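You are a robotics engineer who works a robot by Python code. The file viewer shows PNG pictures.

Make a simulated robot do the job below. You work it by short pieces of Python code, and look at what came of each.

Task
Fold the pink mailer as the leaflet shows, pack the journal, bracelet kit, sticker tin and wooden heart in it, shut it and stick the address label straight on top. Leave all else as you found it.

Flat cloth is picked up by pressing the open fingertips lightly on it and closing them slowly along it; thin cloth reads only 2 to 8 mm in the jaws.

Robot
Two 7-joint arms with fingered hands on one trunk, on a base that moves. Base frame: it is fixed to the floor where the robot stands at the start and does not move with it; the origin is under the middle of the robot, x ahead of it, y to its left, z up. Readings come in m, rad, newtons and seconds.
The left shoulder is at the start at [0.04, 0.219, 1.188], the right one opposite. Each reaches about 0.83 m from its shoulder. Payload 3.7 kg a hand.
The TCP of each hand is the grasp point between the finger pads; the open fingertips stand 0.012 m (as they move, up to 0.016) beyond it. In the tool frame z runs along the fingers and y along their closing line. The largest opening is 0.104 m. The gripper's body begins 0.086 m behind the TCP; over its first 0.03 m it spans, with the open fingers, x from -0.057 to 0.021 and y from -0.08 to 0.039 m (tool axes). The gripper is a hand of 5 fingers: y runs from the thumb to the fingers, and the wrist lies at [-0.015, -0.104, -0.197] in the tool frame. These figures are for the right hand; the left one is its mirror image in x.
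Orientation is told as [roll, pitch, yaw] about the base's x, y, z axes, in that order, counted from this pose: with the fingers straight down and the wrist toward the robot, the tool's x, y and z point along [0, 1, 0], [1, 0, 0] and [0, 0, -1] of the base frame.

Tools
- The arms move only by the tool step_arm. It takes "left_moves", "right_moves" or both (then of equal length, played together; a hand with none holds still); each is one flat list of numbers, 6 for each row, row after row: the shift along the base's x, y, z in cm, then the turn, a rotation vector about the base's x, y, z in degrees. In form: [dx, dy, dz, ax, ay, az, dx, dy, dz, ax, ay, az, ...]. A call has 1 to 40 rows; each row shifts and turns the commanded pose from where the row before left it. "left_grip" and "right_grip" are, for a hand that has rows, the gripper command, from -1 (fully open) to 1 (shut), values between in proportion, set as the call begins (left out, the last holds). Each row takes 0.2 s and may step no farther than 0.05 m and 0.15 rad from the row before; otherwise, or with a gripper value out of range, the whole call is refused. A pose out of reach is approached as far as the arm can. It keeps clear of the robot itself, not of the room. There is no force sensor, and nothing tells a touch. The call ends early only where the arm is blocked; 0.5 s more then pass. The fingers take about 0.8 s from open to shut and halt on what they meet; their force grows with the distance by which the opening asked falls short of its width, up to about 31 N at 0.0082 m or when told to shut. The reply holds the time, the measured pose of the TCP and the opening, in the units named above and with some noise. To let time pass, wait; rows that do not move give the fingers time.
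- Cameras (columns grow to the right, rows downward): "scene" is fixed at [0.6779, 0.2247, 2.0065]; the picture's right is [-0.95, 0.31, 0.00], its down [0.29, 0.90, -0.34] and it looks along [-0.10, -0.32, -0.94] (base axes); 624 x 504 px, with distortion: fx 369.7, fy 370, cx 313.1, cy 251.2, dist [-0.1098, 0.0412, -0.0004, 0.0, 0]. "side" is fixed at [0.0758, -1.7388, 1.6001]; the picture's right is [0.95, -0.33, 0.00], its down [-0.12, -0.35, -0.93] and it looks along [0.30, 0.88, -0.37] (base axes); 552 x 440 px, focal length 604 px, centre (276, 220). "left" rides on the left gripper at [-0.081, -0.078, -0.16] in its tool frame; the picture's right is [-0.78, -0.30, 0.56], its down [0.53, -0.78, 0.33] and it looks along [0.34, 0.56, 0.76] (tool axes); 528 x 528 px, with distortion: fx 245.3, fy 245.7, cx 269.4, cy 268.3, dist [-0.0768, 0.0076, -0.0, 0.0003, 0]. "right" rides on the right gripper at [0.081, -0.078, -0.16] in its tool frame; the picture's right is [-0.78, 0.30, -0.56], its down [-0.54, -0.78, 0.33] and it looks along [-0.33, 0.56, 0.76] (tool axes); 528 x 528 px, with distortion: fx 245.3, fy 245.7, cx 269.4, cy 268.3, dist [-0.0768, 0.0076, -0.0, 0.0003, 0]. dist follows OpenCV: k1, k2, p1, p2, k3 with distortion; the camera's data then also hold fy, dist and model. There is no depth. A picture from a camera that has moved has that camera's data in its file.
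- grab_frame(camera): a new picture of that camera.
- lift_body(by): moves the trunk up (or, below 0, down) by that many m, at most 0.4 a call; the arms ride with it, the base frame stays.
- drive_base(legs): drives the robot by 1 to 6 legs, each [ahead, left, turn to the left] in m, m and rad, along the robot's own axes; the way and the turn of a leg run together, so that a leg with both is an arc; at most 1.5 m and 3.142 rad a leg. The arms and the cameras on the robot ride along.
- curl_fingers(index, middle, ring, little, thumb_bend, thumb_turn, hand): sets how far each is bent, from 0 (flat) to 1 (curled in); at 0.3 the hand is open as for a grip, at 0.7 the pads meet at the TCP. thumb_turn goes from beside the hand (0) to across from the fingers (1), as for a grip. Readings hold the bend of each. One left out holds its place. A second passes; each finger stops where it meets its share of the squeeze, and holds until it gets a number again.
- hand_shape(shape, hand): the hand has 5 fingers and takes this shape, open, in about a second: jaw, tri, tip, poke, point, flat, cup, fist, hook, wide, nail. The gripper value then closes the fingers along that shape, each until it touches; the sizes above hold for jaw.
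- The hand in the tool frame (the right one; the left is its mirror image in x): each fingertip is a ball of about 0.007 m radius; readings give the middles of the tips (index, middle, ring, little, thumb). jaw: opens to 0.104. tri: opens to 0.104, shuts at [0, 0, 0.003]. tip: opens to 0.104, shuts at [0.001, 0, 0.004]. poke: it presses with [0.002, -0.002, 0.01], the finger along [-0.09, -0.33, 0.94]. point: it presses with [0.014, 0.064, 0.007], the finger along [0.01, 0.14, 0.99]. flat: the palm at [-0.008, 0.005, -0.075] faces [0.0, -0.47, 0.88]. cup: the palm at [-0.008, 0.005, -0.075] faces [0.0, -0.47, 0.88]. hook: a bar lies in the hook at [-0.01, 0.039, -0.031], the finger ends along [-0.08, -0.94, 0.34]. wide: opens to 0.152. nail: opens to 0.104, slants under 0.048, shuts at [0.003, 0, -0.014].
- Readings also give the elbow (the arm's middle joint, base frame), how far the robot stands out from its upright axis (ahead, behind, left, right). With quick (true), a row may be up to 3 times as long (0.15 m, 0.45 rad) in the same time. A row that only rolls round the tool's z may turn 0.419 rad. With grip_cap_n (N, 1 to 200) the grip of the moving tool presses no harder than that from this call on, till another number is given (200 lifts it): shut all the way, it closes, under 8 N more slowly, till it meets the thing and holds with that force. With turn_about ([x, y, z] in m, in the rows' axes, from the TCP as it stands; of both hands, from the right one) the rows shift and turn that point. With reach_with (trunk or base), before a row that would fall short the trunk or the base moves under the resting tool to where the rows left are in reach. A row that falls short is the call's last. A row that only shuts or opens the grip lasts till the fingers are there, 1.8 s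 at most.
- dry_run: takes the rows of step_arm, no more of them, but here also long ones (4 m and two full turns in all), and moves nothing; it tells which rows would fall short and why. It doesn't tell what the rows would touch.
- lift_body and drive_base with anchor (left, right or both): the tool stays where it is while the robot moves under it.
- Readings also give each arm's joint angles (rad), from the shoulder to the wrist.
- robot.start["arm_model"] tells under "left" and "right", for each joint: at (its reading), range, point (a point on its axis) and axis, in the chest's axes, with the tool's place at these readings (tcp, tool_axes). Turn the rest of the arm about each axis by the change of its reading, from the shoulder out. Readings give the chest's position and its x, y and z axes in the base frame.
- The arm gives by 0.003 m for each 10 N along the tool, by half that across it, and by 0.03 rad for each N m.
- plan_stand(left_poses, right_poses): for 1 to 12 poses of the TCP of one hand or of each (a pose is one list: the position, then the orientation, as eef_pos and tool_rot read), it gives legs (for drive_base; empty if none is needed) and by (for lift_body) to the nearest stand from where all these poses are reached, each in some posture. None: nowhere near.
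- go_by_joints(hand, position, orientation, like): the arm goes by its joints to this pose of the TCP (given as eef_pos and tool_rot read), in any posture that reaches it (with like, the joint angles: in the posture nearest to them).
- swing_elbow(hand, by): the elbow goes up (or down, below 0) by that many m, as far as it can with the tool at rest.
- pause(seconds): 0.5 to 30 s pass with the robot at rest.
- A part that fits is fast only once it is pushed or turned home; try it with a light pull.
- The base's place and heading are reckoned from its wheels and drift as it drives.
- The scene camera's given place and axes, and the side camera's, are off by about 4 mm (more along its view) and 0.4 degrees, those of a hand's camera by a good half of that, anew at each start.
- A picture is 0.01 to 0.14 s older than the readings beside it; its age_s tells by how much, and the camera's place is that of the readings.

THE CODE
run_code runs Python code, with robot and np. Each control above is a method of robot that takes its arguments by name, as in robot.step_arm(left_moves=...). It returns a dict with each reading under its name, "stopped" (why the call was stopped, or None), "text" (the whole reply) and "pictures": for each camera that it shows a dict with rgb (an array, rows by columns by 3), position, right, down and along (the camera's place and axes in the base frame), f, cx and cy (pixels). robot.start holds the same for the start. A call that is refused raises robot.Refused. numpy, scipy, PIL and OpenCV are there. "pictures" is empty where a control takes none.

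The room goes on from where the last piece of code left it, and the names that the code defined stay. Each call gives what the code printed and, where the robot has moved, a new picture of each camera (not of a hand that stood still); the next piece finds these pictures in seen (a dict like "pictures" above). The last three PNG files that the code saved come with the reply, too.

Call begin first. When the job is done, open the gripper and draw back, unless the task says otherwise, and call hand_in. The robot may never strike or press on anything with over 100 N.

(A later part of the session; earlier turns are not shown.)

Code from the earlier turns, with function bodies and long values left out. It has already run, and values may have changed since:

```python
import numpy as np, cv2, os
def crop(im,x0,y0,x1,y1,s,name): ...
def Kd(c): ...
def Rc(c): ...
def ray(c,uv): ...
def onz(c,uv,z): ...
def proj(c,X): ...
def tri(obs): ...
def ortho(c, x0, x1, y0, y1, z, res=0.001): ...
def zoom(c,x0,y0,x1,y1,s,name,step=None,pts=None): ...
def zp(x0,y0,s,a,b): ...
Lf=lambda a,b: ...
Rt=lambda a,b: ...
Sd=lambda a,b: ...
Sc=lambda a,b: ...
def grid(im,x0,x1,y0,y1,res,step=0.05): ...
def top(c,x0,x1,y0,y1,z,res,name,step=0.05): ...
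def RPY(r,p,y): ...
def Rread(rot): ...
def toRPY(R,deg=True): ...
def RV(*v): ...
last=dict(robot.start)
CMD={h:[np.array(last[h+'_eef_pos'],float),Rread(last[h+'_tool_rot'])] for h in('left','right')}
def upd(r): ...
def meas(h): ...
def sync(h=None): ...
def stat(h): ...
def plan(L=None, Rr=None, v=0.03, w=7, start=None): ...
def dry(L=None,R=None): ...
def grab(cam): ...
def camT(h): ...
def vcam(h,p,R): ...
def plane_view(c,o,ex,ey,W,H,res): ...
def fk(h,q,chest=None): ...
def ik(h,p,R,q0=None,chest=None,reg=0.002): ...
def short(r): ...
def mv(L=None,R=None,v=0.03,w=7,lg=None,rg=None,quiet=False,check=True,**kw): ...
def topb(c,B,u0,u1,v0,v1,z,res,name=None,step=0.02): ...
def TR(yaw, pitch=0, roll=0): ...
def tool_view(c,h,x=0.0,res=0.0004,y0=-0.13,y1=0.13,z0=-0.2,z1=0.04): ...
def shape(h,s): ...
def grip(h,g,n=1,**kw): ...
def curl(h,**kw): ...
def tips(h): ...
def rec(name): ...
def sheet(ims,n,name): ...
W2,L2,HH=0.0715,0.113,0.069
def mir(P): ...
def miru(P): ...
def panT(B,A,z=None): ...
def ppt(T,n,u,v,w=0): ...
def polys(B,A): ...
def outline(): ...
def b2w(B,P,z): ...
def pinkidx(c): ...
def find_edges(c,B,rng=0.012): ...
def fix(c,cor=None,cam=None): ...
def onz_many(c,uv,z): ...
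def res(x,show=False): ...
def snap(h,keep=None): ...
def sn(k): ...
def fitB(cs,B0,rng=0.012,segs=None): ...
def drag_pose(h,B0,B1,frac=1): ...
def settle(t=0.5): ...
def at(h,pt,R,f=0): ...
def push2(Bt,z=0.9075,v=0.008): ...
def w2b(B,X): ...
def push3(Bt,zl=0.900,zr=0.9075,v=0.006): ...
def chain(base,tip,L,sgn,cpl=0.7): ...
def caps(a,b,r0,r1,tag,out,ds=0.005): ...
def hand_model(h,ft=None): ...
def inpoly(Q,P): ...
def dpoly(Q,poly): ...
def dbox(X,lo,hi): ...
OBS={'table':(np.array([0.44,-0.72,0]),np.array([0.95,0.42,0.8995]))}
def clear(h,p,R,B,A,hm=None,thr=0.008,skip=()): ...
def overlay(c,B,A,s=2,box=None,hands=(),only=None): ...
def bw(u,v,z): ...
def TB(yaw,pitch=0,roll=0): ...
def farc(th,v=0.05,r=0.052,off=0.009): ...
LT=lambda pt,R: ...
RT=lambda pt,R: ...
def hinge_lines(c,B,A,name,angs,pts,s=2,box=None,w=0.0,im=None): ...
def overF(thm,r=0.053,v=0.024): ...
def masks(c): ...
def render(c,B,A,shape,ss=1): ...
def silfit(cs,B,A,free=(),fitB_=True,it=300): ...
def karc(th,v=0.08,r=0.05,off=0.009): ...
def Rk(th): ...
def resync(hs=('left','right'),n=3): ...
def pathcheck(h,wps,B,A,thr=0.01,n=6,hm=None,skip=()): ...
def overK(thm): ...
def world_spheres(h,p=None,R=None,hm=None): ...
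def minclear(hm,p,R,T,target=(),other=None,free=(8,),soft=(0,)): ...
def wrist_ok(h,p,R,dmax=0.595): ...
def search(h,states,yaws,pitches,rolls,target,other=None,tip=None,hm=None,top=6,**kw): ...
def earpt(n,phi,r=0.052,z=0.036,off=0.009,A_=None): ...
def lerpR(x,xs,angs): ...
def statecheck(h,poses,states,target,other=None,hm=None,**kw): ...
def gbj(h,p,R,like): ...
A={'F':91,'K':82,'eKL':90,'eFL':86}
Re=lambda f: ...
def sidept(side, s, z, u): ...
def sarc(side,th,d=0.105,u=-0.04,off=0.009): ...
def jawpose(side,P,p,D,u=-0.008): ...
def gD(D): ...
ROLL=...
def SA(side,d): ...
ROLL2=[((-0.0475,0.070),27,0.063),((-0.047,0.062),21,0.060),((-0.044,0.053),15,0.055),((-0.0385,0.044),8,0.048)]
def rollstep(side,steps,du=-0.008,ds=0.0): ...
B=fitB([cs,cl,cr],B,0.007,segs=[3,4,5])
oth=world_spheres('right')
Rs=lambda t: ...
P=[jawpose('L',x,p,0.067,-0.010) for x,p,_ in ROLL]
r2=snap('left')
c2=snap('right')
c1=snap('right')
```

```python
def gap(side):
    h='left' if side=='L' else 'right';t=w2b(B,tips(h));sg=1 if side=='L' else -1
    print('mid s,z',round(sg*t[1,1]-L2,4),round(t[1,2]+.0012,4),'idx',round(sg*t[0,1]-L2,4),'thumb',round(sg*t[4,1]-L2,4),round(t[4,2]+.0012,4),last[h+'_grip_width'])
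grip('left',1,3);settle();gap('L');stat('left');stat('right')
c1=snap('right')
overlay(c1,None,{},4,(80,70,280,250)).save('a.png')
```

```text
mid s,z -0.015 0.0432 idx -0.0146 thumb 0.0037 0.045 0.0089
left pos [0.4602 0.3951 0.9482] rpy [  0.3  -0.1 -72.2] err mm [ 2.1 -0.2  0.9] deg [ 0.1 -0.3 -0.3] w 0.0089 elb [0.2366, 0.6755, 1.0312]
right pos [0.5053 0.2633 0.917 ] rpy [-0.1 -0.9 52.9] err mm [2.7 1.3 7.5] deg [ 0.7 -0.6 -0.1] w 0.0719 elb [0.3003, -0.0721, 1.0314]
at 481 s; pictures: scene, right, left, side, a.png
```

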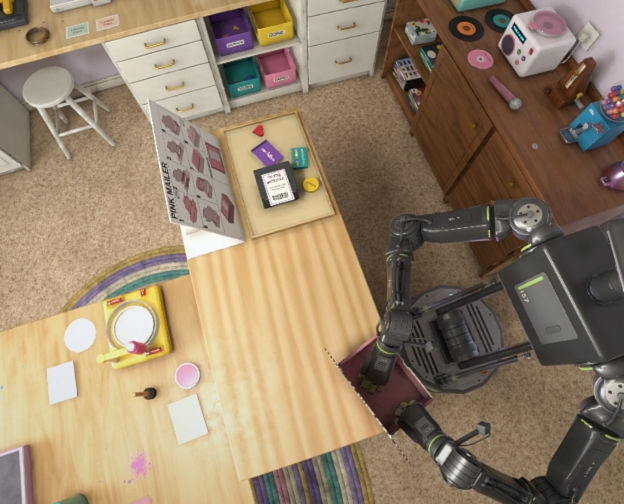

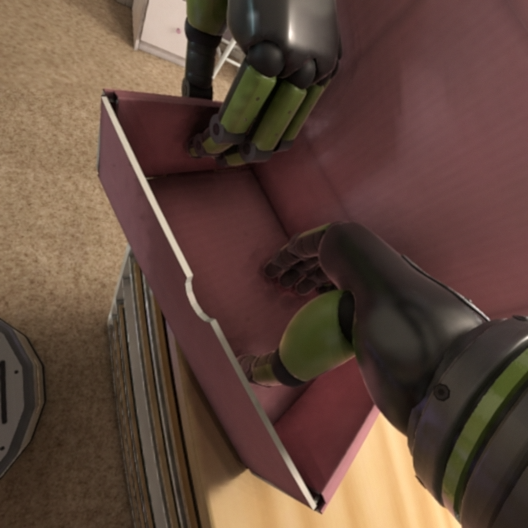

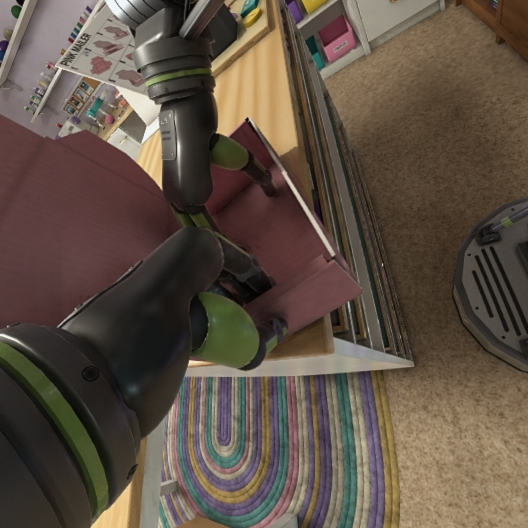

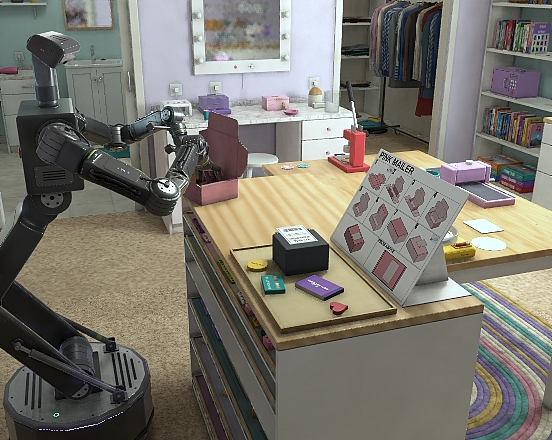

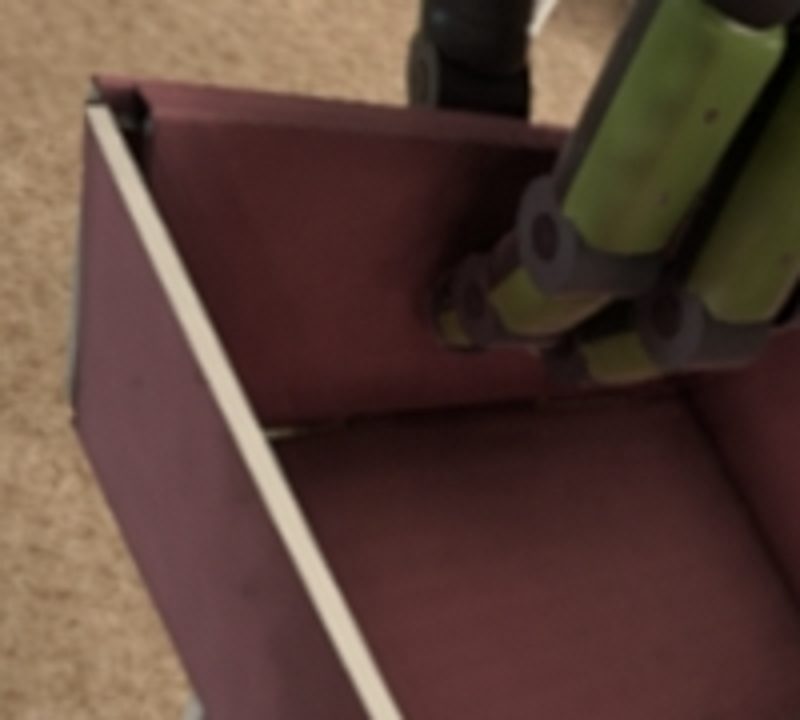

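```python
p,R=CMD['left'];mv(L=(p+[0,0,-0.007],R),v=0.003);gap('L');stat('right')
grip('left',0.7,2);grip('left',0.2,2);settle();c1=snap('right')
A.update(oL=90,sL=90,iL=90,eFL=90,eKL=90,F=88,K=88)
p,R=CMD['left'];mv(L=[(p+[0,0,0.06],R),(bw(-0.06,0.20,0.14),TB(-55,0))],quiet=True)
c2=snap('right')
p,R=CMD['right'];mv(R=[(p+[0,0,0.015],R),(bw(-0.02,-0.03,0.10),R),(bw(-0.08,-0.18,0.14),TB(45))],quiet=True)
cl=snap('left');cr=snap('right');sd=snap('side')
sheet([overlay(c2,None,{},3.5,(80,70,280,270)),overlay(cl,None,A,2.4,(220,30,520,320)),overlay(cr,None,A,2.4,(30,30,330,320)),overlay(sd,B,A,5,(140,90,280,220))],2,'a.png')
```

```text
left pos [0.4586 0.3968 0.9431] rpy [  0.3  -0.1 -72.3] err mm [0.5 1.5 2.8] deg [-0.  -0.4 -0.4] w 0.0076 elb [0.2347, 0.6786, 1.0285]
mid s,z -0.0129 0.0381 idx -0.0125 thumb 0.0053 0.0403 0.0076
right pos [0.5029 0.2625 0.9147] rpy [-0.3 -0.5 53. ] err mm [0.3 0.5 5.2] deg [ 0.2 -0.5 -0.1] w 0.0654 elb [0.3022, -0.0719, 1.0275]
at 491 s; pictures: scene, right, left, side, a.png
```

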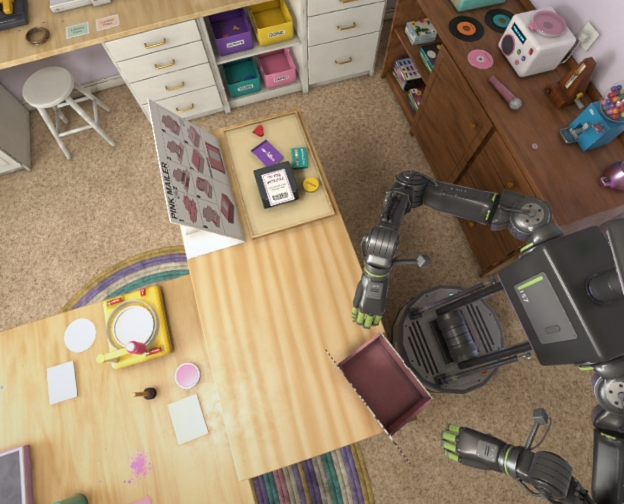

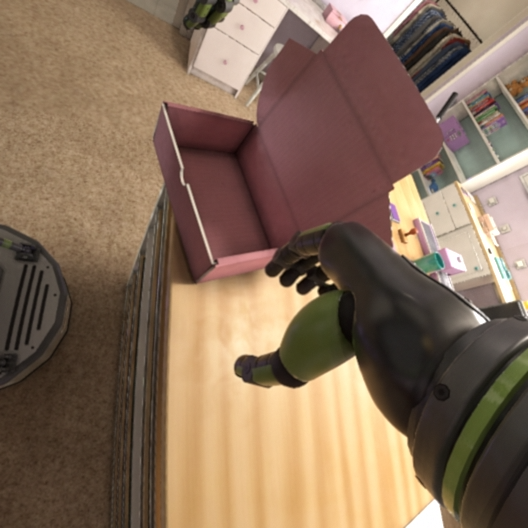

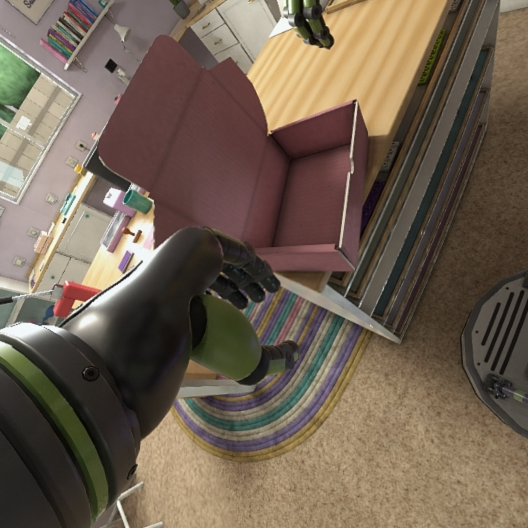

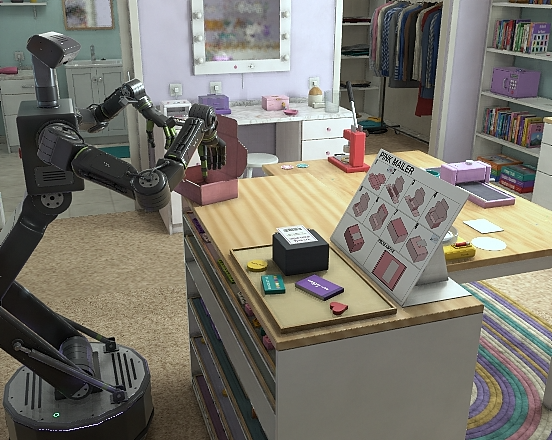

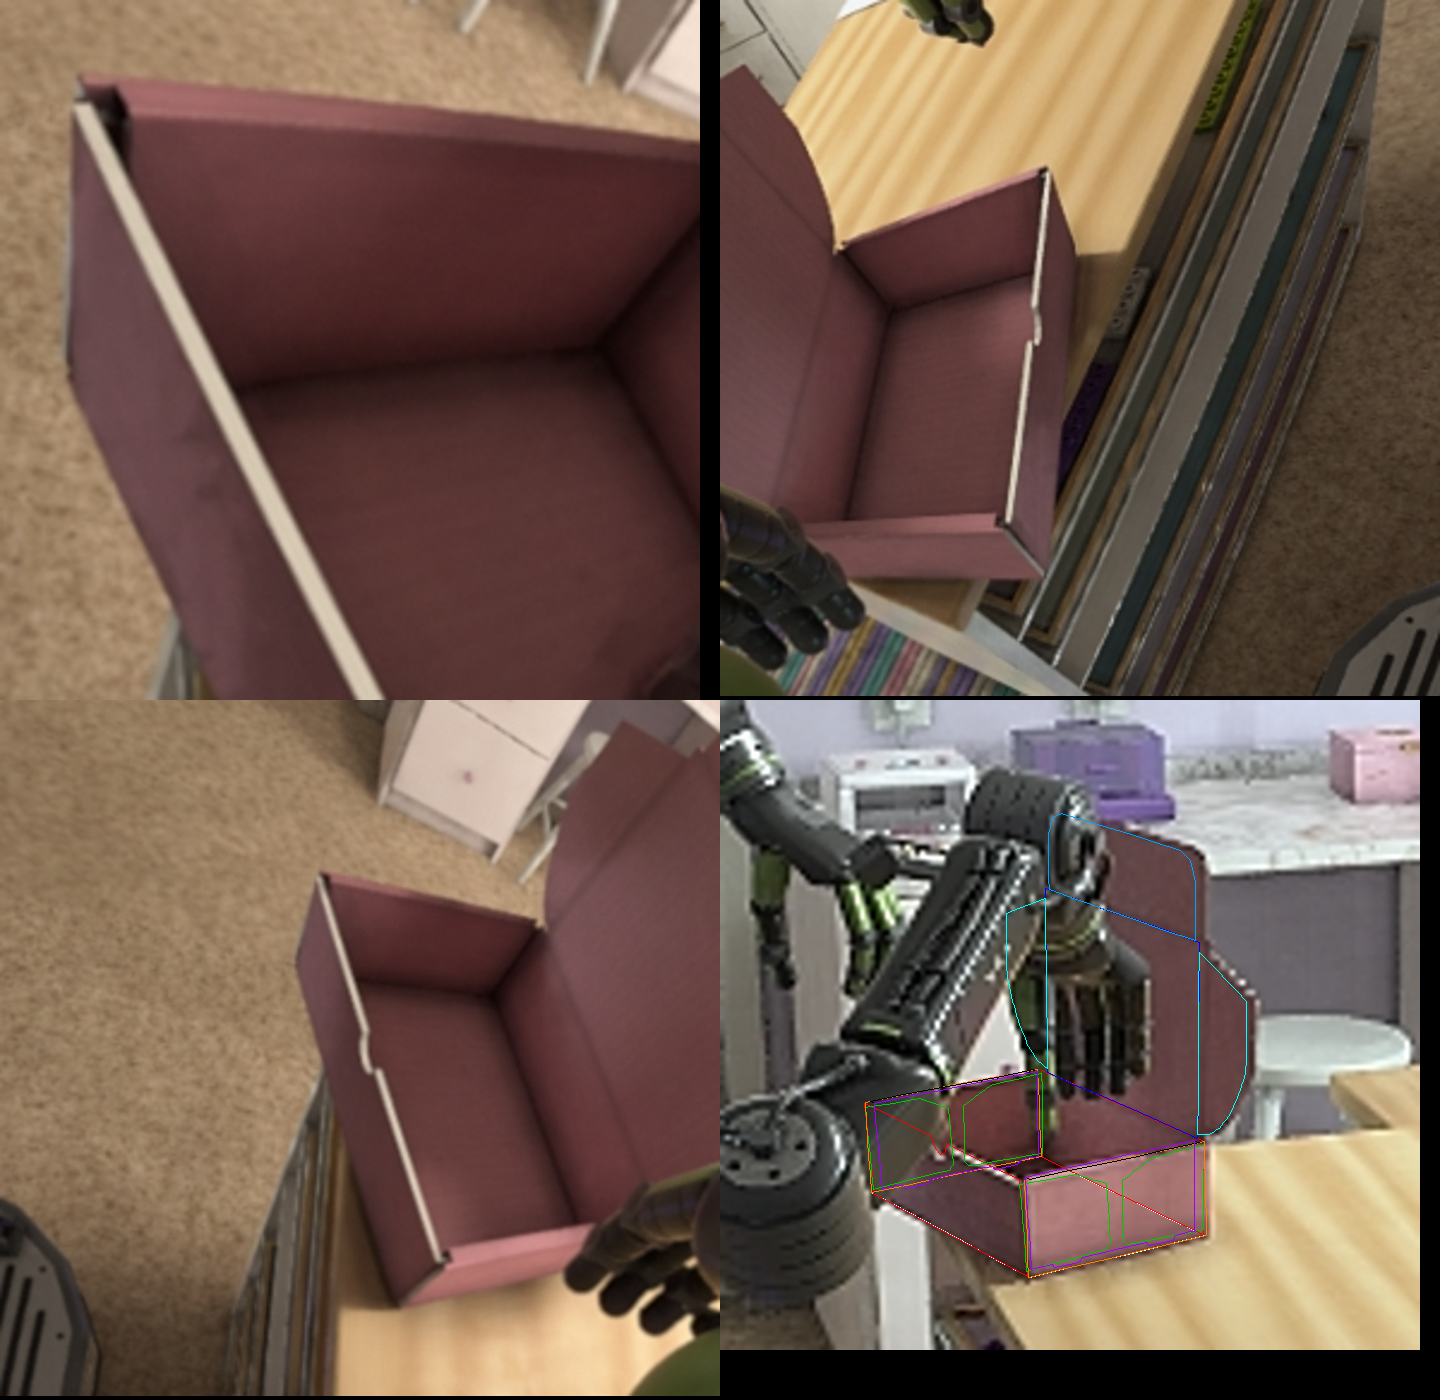

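```python
A.update(K=86)
B,_=silfit([snap('scene'),snap('left'),snap('right')],B,A)
grip('right',0.2);settle();resync(('right',),2)
Rg=TB(85);pg=bw(0.0,-0.110,0.037)
W=[(pg+[0,0,0.07],Rg),(pg,Rg)];pathcheck('right',W,B,A)
mv(R=W,v=0.02);grip('right',1,grip_cap_n=20);settle();print(last['right_fingertips'])
q=w2b(B,CMD['right'][0])
B1=[0.535,0.06,0]
pt=b2w(B1,q[:,:2],CMD['right'][0][2]+0.001)[0]
mv(R=(pt,TR(84)),v=0.012,w=3)
cs=snap('scene');Bm,_=silfit([cs],B1,A);overlay(cs,Bm,A,3.5,(230,230,430,430)).save('b.png');print(last['right_fingertips'])
```

```text
sil [ 0.5036  0.2944 18.113 ] {'F': 88, 'K': 86, 'eKL': 90, 'eFL': 90, 'eKR': 90, 'eFR': 90, 'oR': 90, 'sR': 90, 'iR': 90, 'oL': 90, 'sL': 90, 'iL': 90} 82
right near: {}
right pos [0.5397 0.1893 0.9382] rpy [  0.3   0.1 103. ] err mm [ 1.9 -0.5 -1.3] deg [-0.1  0.3 -0.2] w 0.0414 elb [0.3269, -0.0478, 1.0703]
[[0.0102, 0.0058, 0.0044], [-0.011, 0.008, 0.0037], [-0.0271, 0.0082, -0.0007], [-0.0426, 0.0098, -0.0126], [0.0026, -0.0115, 0.0033]]
right pos [ 0.5359 -0.0514  0.9394] rpy [-0.1 -0.2 84.1] err mm [ 0.9 -1.4 -1.1] deg [ 0.2 -0.1  0.1] w 0.0001 elb [0.2507, -0.181, 1.0766]
sil [  0.5545   0.0529 -10.3307] {'F': 88, 'K': 86, 'eKL': 90, 'eFL': 90, 'eKR': 90, 'eFR': 90, 'oR': 90, 'sR': 90, 'iR': 90, 'oL': 90, 'sL': 90, 'iL': 90} 67
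[[0.0048, 0.0084, 0.0033], [-0.0112, 0.007, 0.0041], [-0.0266, 0.0056, -0.0006], [-0.0426, 0.0062, -0.0137], [0.0001, -0.0113, 0.003]]
at 503 s; pictures: scene, right, side, b.png
```

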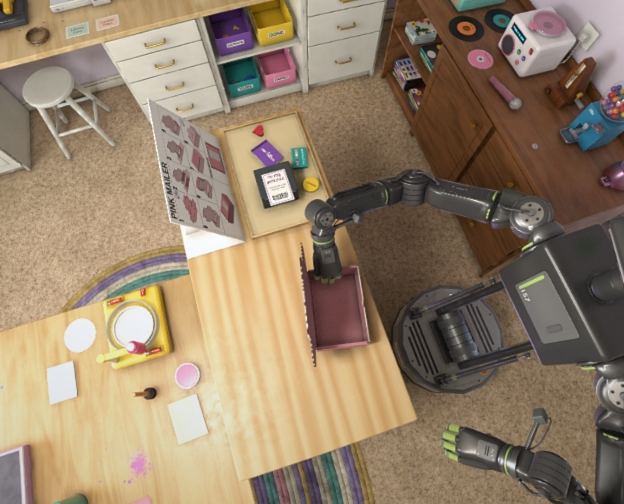

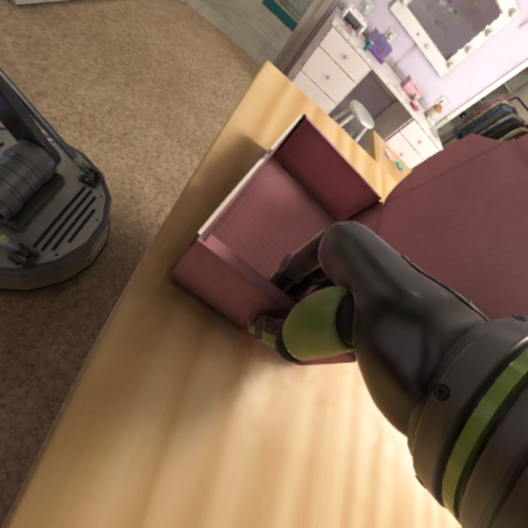

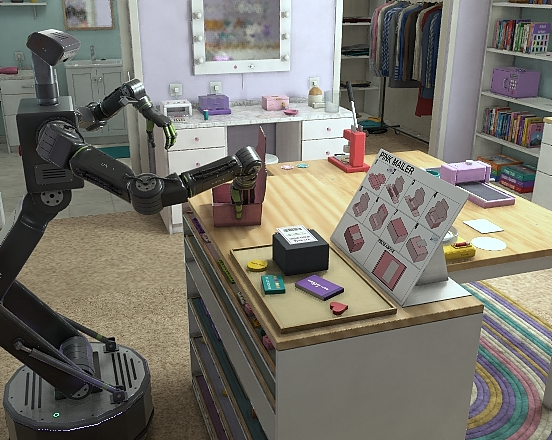

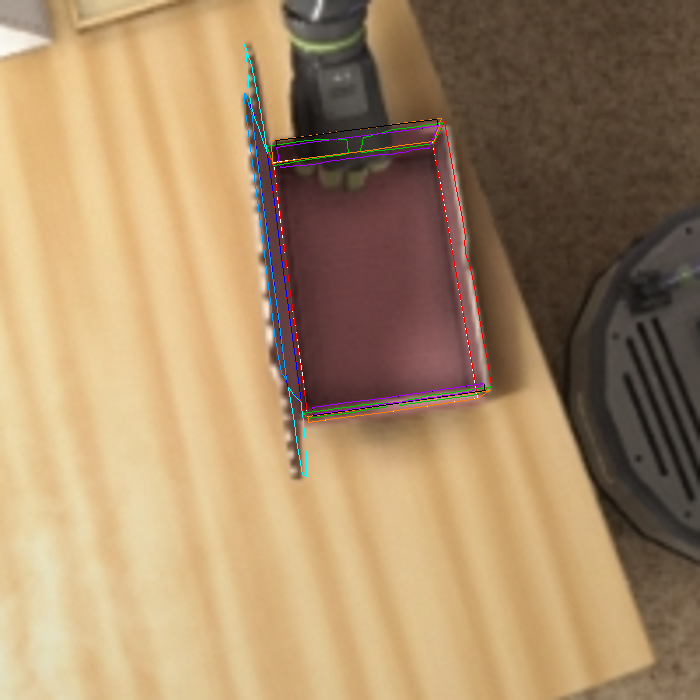

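```python
p,R=CMD['right'];mv(R=(p+[-0.002,0,-0.001],TR(100)),v=0.012,w=2)
cs=snap('scene');Bm,_=silfit([cs],[0.535,0.058,0],A)
grip('right',0.2,2,grip_cap_n=200)
p,R=CMD['right'];mv(R=[(p+[-0.003,0,0.07],TR(90)),([0.42,-0.15,1.10],TR(30))],quiet=True)
mv(L=([0.42,0.56,1.12],TR(-35)),quiet=True);print(last['left_joint angles'])
cs=snap('scene');B,_=silfit([cs,snap('right'),snap('side')],Bm,A)
r=upd(robot.drive_base(legs=[[0.03,-0.38,0]]));print(r['stopped'],last['robot x, y, heading']);resync()
```

```text
right pos [ 0.5356 -0.0492  0.9395] rpy [ 0.1 -0.3 99.7] err mm [2.6 0.8 0. ] deg [ 0.3  0.1 -0.3] w 0.0005 elb [0.2763, -0.1571, 1.0886]
sil [0.5266 0.0553 1.8624] {'F': 88, 'K': 86, 'eKL': 90, 'eFL': 90, 'eKR': 90, 'eFR': 90, 'oR': 90, 'sR': 90, 'iR': 90, 'oL': 90, 'sL': 90, 'iL': 90} 65
[1.082, 1.18, -0.438, 1.974, 1.595, -1.618, 0.084]
sil [0.5311 0.0615 2.0725] {'F': 88, 'K': 86, 'eKL': 90, 'eFL': 90, 'eKR': 90, 'eFR': 90, 'oR': 90, 'sR': 90, 'iR': 90, 'oL': 90, 'sL': 90, 'iL': 90} 76
None [0.0281, -0.1268, 0.004]
at 515 s; pictures: scene, right, left, side
```

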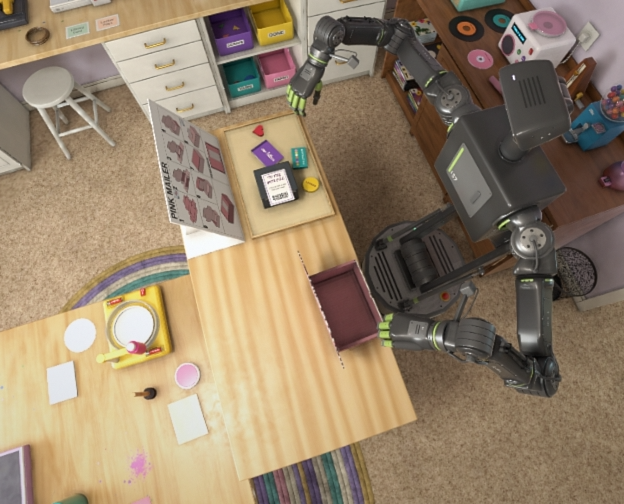

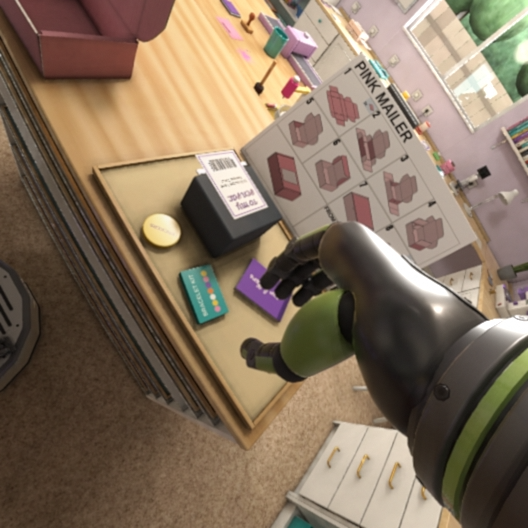

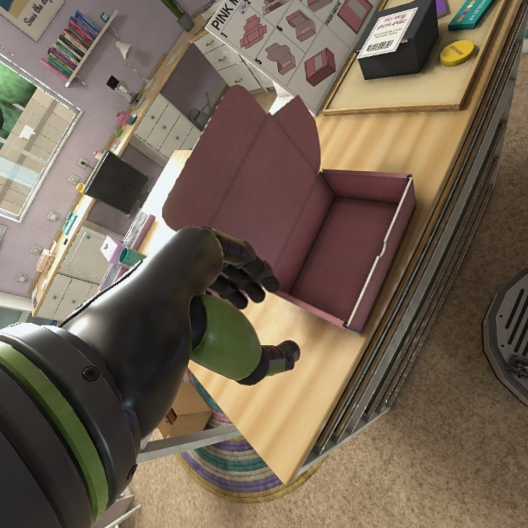

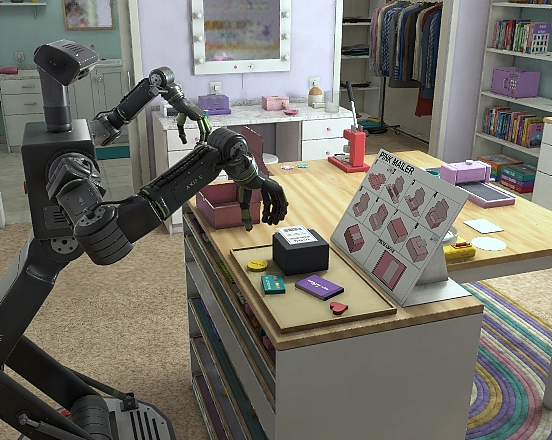

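```python
IV=[]
mv(R=([0.60,-0.66,1.04],TR(10,12)),quiet=True);IV.append(snap('right'))
mv(R=([0.55,-0.56,1.05],TR(-10,12)),quiet=True);IV.append(snap('right'))
mv(R=([0.56,-0.62,1.03],TR(55,10)),quiet=True);IV.append(snap('right'))
cs=snap('scene');sd=snap('side')
sheet([top(c,0.42,0.74,-0.72,-0.26,0.917,0.00066,'a.png',0.02) for c in IV+[cs]],2,'a.png')
zoom(sd,235,215,365,325,9,'b.png',10);
```

```text
at 520 s; pictures: scene, right, side, a.png, b.png
```

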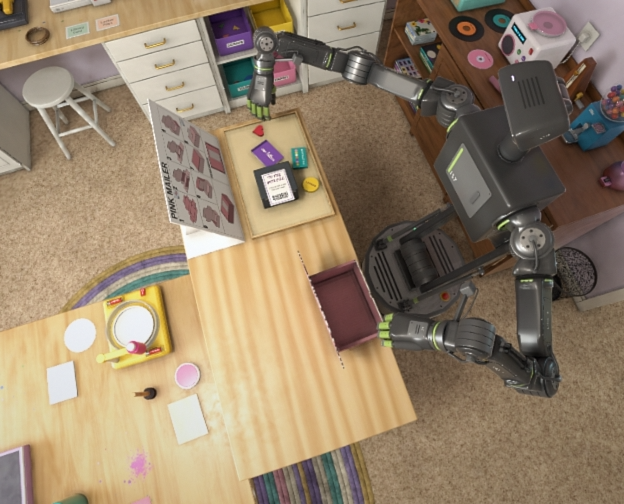

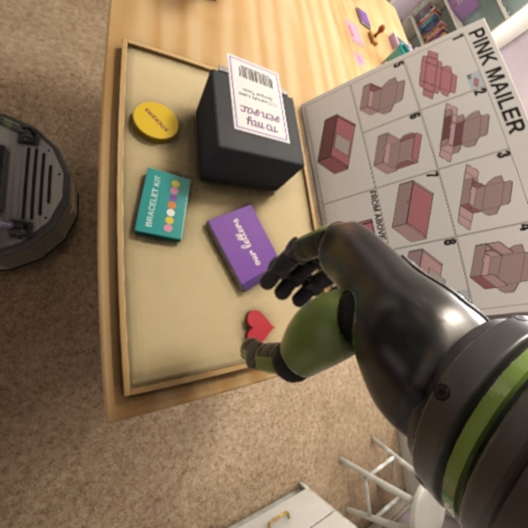

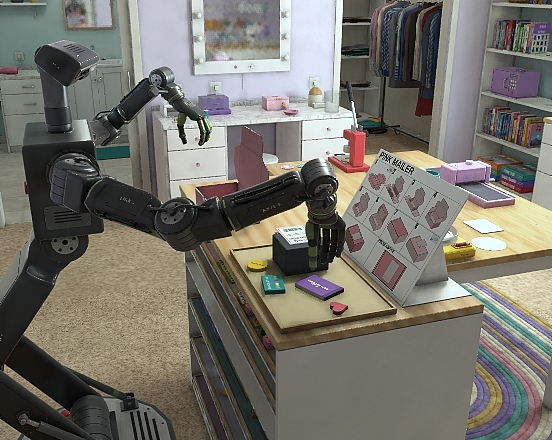

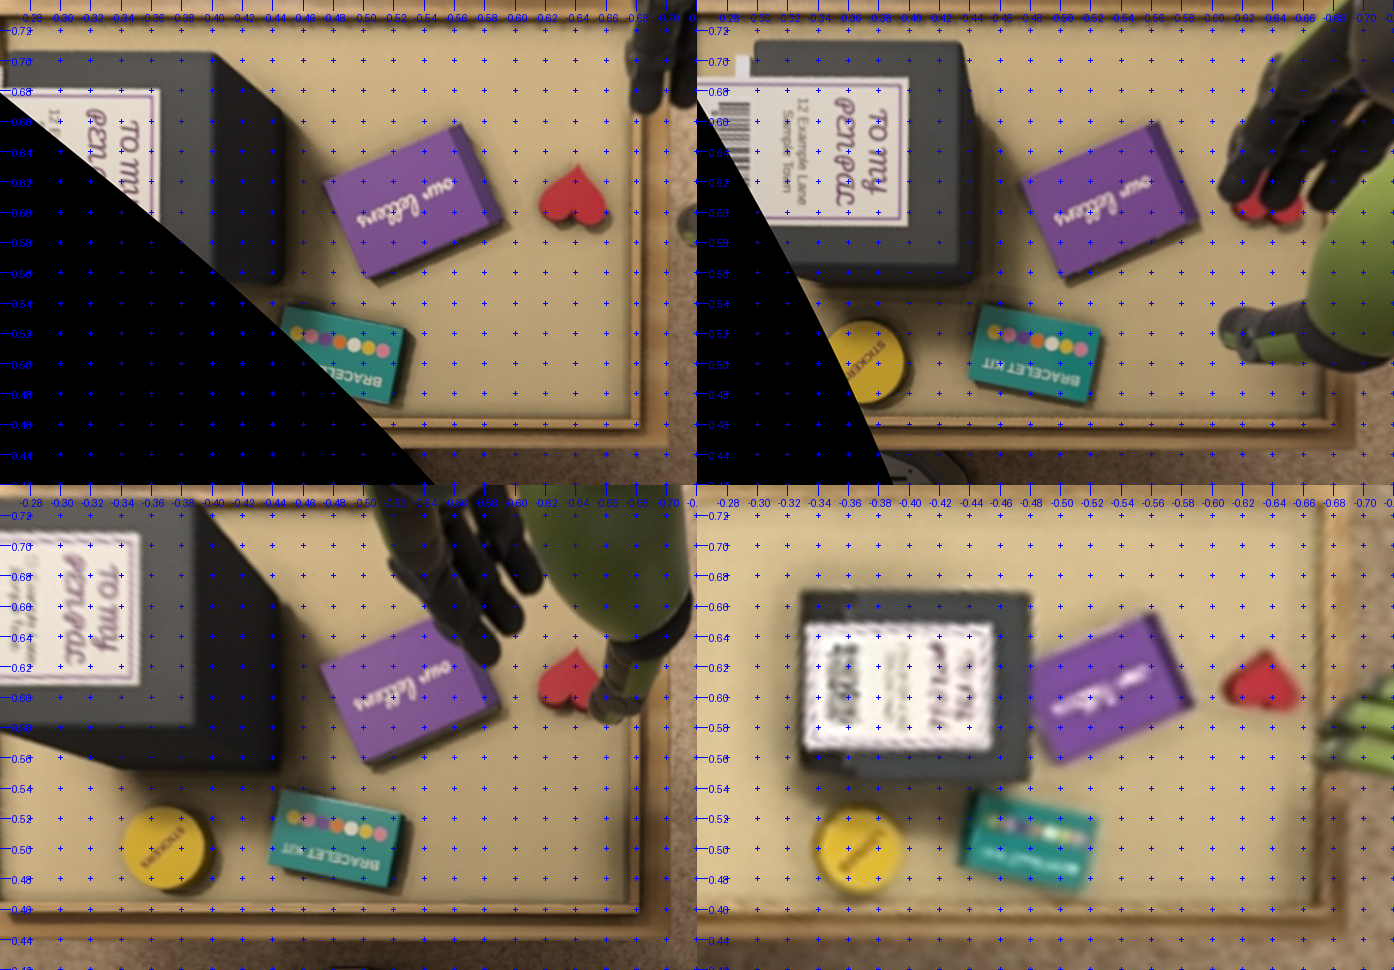

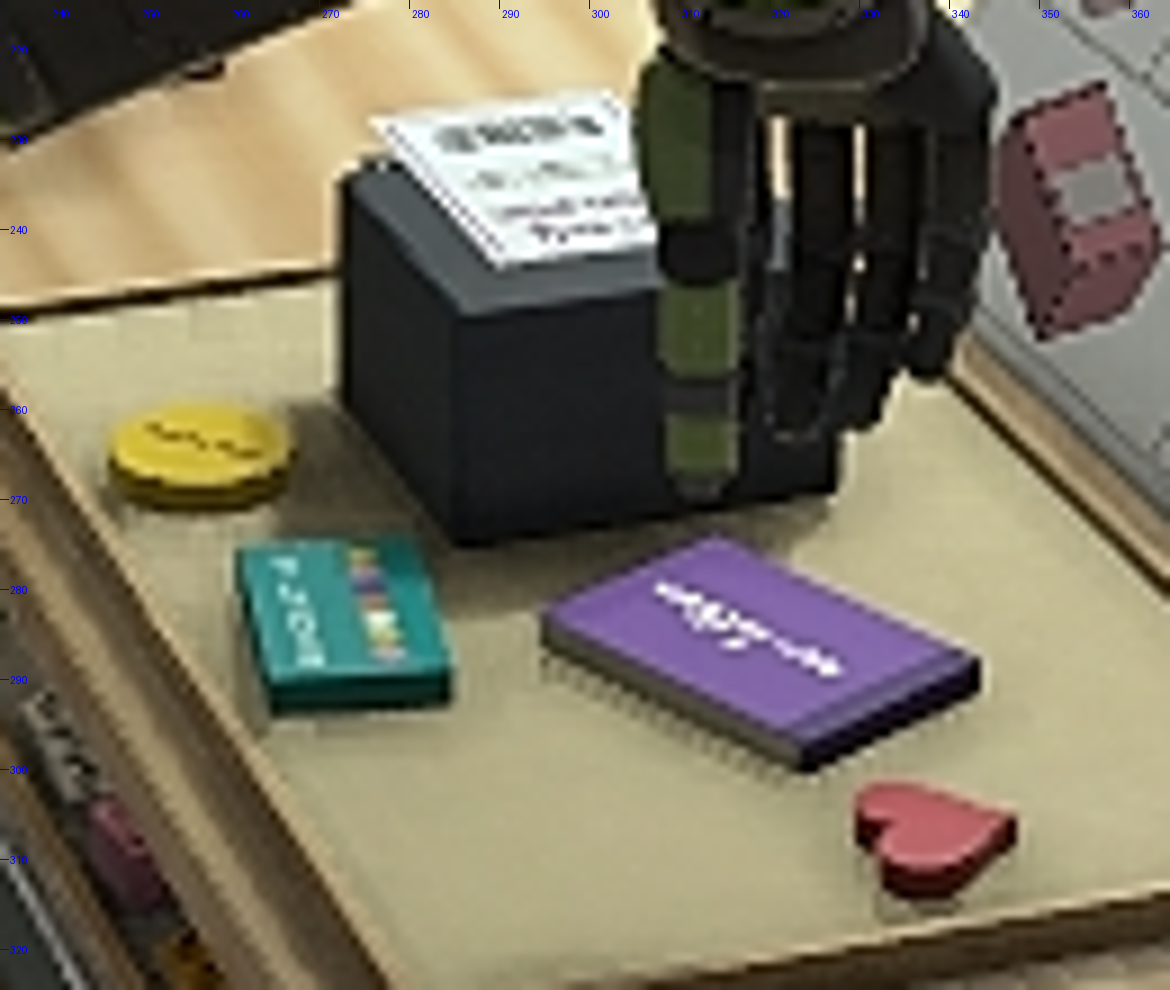

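```python
def O(k,a,b):  # point clicked in the sheet of top views
    c=(IV+[cs])[k];a-=697*(k%2);b-=485*(k//2)
    return c,tuple(proj(c,[0.74-b*0.00066,-0.26-a*0.00066,0.917])[0])
Sz=lambda a,b:(sd,zp(235,215,9,a,b))
print('journal',tri([O(0,370,279),O(1,1064,279),O(2,362,765)]),tri([O(0,370,279),O(1,1064,279),O(2,362,765),Sz(541,615)]))
print('journal2',tri([O(0,322,180),O(1,1019,181),O(2,318,665)]),tri([O(0,322,180),O(1,1019,181),O(2,318,665),Sz(716,535)]))
print('kit',tri([O(0,406,329),O(1,1102,329),O(2,405,815)]),tri([O(0,406,329),O(1,1102,329),O(2,405,815),Sz(452,670)]))
print('heart',tri([O(0,578,164),O(2,576,648),Sz(1016,815)]))
print('disp top near right',tri([O(1,958,263),O(2,194,723),Sz(462,316)]))
print('disp top far right',tri([O(0,214,52),O(1,961,42)]))
print('disp bot near right',tri([O(0,283,286),O(1,972,288),O(2,279,773),Sz(455,547)]))
print('label nr',tri([O(1,908,226),O(2,138,686),Sz(503,266)]))
print('label fr',tri([O(0,160,88),O(1,908,78),O(2,139,533)]))
print(onz(sd,zp(235,215,9,808,772),0.906),onz(sd,zp(235,215,9,808,742),0.917),onz(sd,zp(235,215,9,452,706),0.906),onz(sd,zp(235,215,9,452,670),0.917))
zoom(IV[2],180,30,330,210,6,'a.png',10);
```

```text
journal (array([ 0.5553, -0.5022,  0.9188]), [0.0025, 0.0004, 0.0025]) (array([ 0.555 , -0.5023,  0.9201]), [0.0028, 0.0007, 0.0022, 0.0005])
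journal2 (array([ 0.6199, -0.4725,  0.9197]), [0.0012, 0.0003, 0.0012]) (array([ 0.6193, -0.4725,  0.9204]), [0.0017, 0.0002, 0.0009, 0.0012])
kit (array([ 0.5227, -0.5274,  0.916 ]), [0.0004, 0.0002, 0.0005]) (array([ 0.5219, -0.5275,  0.9208]), [0.0017, 0.0013, 0.001, 0.0022])
heart (array([ 0.6312, -0.6406,  0.9188]), [0.0006, 0.0006, 0.0001])
disp top near right (array([ 0.5554, -0.4403,  0.9829]), [0.0012, 0.0007, 0.0019])
disp top far right (array([ 0.6712, -0.442 ,  0.9814]), [0.0005, 0.0005])
disp bot near right (array([ 0.5511, -0.4422,  0.9124]), [0.0021, 0.0013, 0.0007, 0.0006])
label nr (array([ 0.5747, -0.4147,  0.9847]), [0.0008, 0.0011, 0.0003])
label fr (array([ 0.6512, -0.415 ,  0.984 ]), [0.0011, 0.0004, 0.001])
[ 0.5995 -0.5821  0.906 ] [ 0.5976 -0.5855  0.917 ] [ 0.5233 -0.5181  0.906 ] [ 0.5231 -0.5183  0.917 ]
at 520 s; pictures: a.png
```

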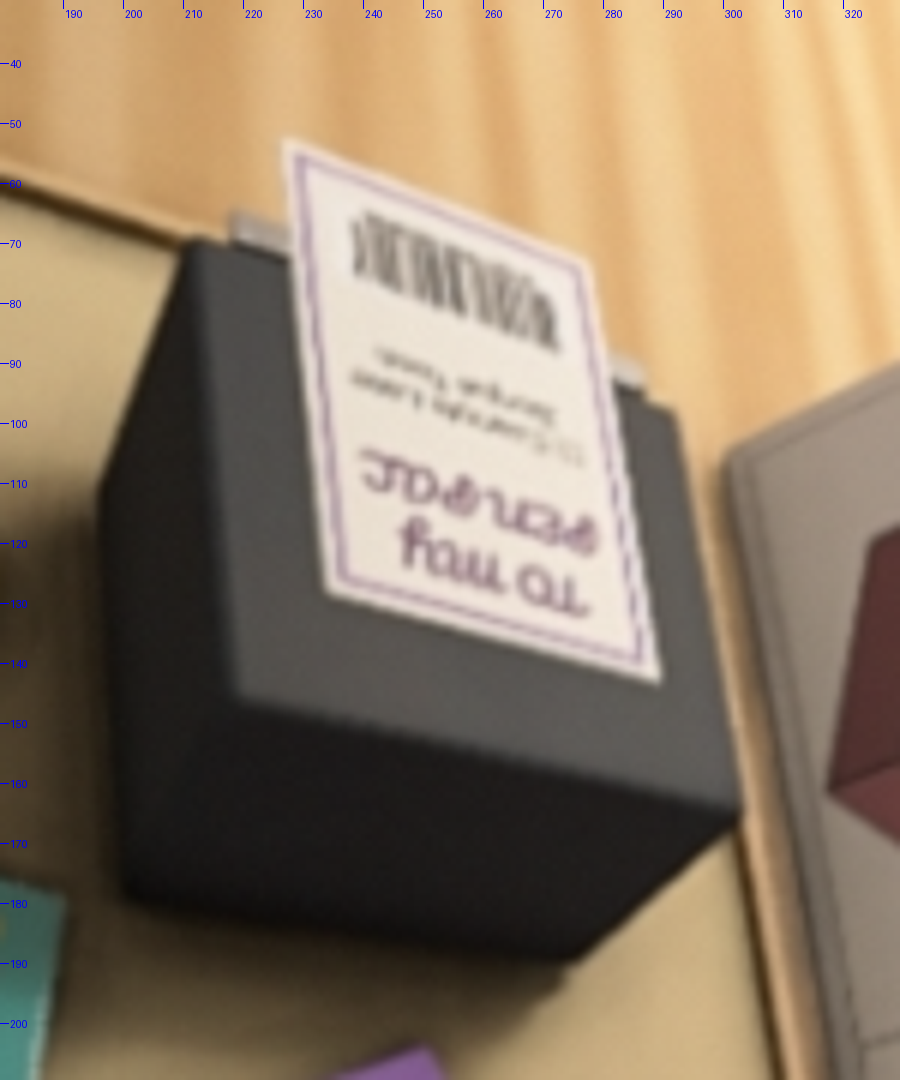

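```python
OBS['tray']=(np.array([0.455,-0.685,0.89]),np.array([0.745,-0.245,0.909]))
OBS['rimF']=(np.array([0.453,-0.685,0.89]),np.array([0.464,-0.245,0.921]))
OBS['rimR']=(np.array([0.453,-0.688,0.89]),np.array([0.745,-0.675,0.921]))
OBS['disp']=(np.array([0.553,-0.443,0.89]),np.array([0.672,-0.335,0.983]))
OBS['label']=(np.array([0.574,-0.415,0.982]),np.array([0.652,-0.298,0.987]))
pj=np.array([0.6065,-0.532,0.0]);Rj=TR(25)
mv(R=(pj+[0,0,1.02],Rj),rg=-0.7,quiet=True);settle()
pathcheck('right',[(pj+[0,0,0.925],Rj)],B,A)
mv(R=(pj+[0,0,0.94],Rj));c=snap('right')
for z in(0.926,0.923,0.921,0.919):
    mv(R=(pj+[0,0,z],Rj),quiet=True,v=0.007);print(z,meas('right')[0],tips('right')[:,2])
c2=snap('right');sheet([overlay(c,None,{},2.4,(130,180,420,470)),overlay(c2,None,{},2.4,(130,180,420,470))],2,'a.png')
```

```text
right near: {(0, 'tray', 'index'): 9.4, (0, 'tray', 'middle'): 9.5, (0, 'tray', 'itip'): 5.1, (0, 'tray', 'mtip'): 5.2, (0, 'tray', 'rtip'): 9.3, (0, 'tray', 'ttip'): 5.8}
right pos [ 0.6075 -0.5304  0.9396] rpy [ 0.3 -0.2 25. ] err mm [ 1.   1.6 -0.4] deg [ 0.4 -0.1  0. ] w 0.0886 elb [0.2322, -0.6067, 1.0756]
0.926 [ 0.6073 -0.5309  0.9265] [0.9224 0.9225 0.9266 0.9426 0.9235]
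0.923 [ 0.6074 -0.5302  0.9231] [0.9191 0.9192 0.9233 0.9393 0.92  ]
0.921 [ 0.6079 -0.53    0.9198] [0.9158 0.9159 0.92   0.936  0.9167]
0.919 [ 0.6073 -0.5311  0.9206] [0.9167 0.9168 0.921  0.937  0.9174]
at 526 s; pictures: scene, right, side, a.png
```

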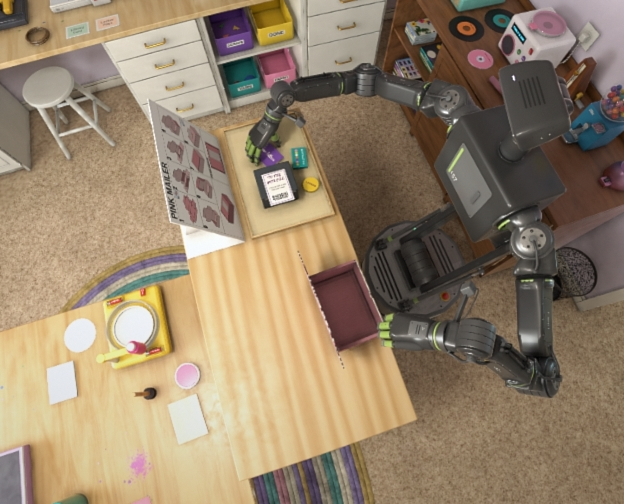

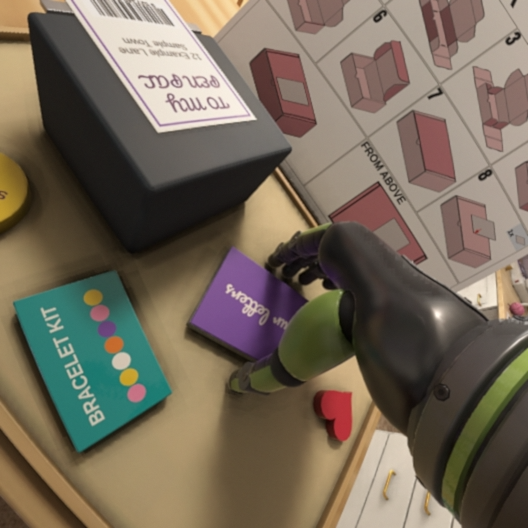

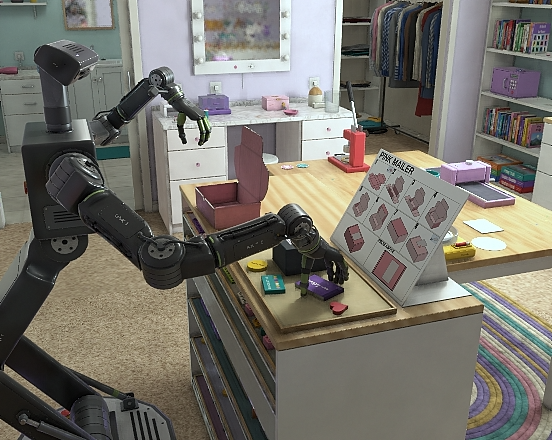

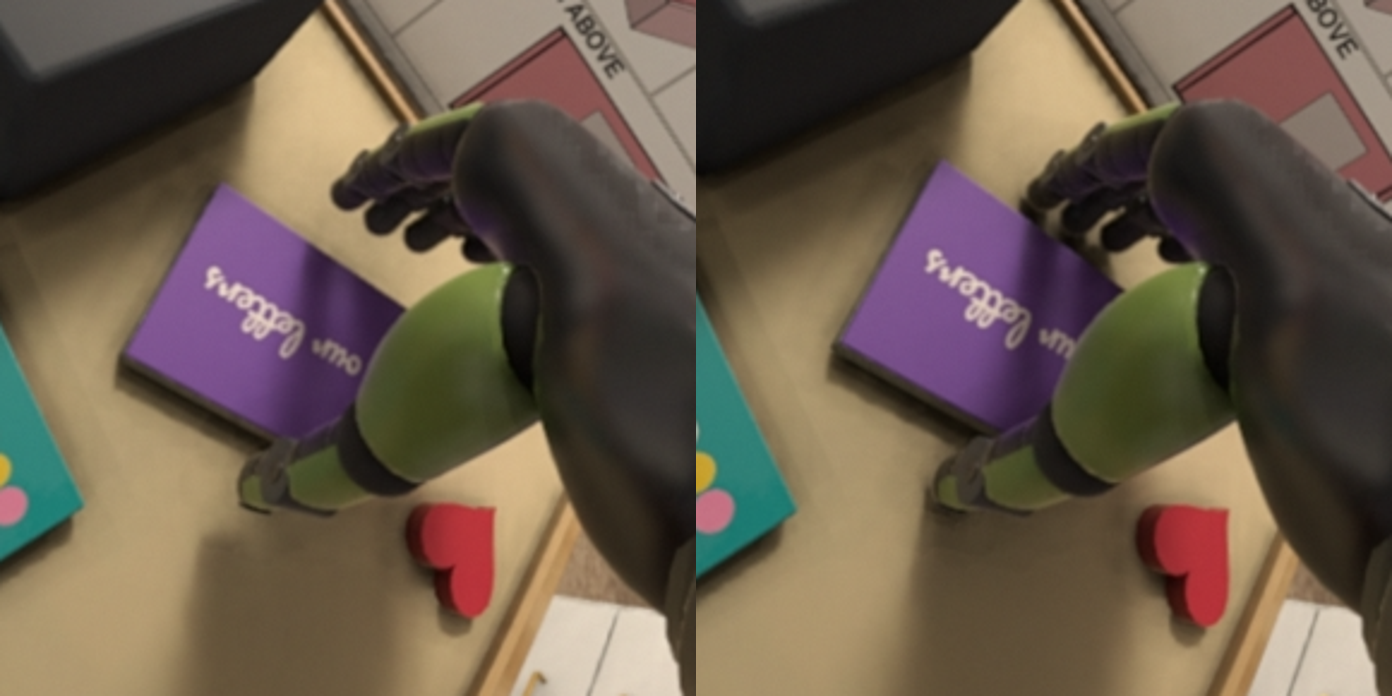

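```python
mv(R=(pj+[0,0,0.9212],Rj),quiet=True)
grip('right',1,grip_cap_n=10);settle();print(last['right_grip_width'],last['right_fingertips'])
mv(R=(pj+[0,0,0.95],Rj),v=0.006,quiet=True);c=snap('right');print(last['right_grip_width'])
mv(R=(pj+[-0.02,0,1.04],Rj),v=0.02,quiet=True);c2=snap('right');print(last['right_grip_width'])
cl=snap('left')
sheet([overlay(c,None,{},2.4,(130,180,420,470)),overlay(c2,None,{},2.4,(130,180,420,470)),overlay(cl,B,A,2.4,(170,70,460,360))],2,'a.png')
```

```text
0.0649 [[0.0067, 0.0394, 0.0044], [-0.0111, 0.0395, 0.004], [-0.0261, 0.0393, -0.0001], [-0.0426, 0.0362, -0.0121], [-0.0004, -0.0395, 0.0023]]
0.0644
0.0644
at 532 s; pictures: scene, right, side, a.png
```

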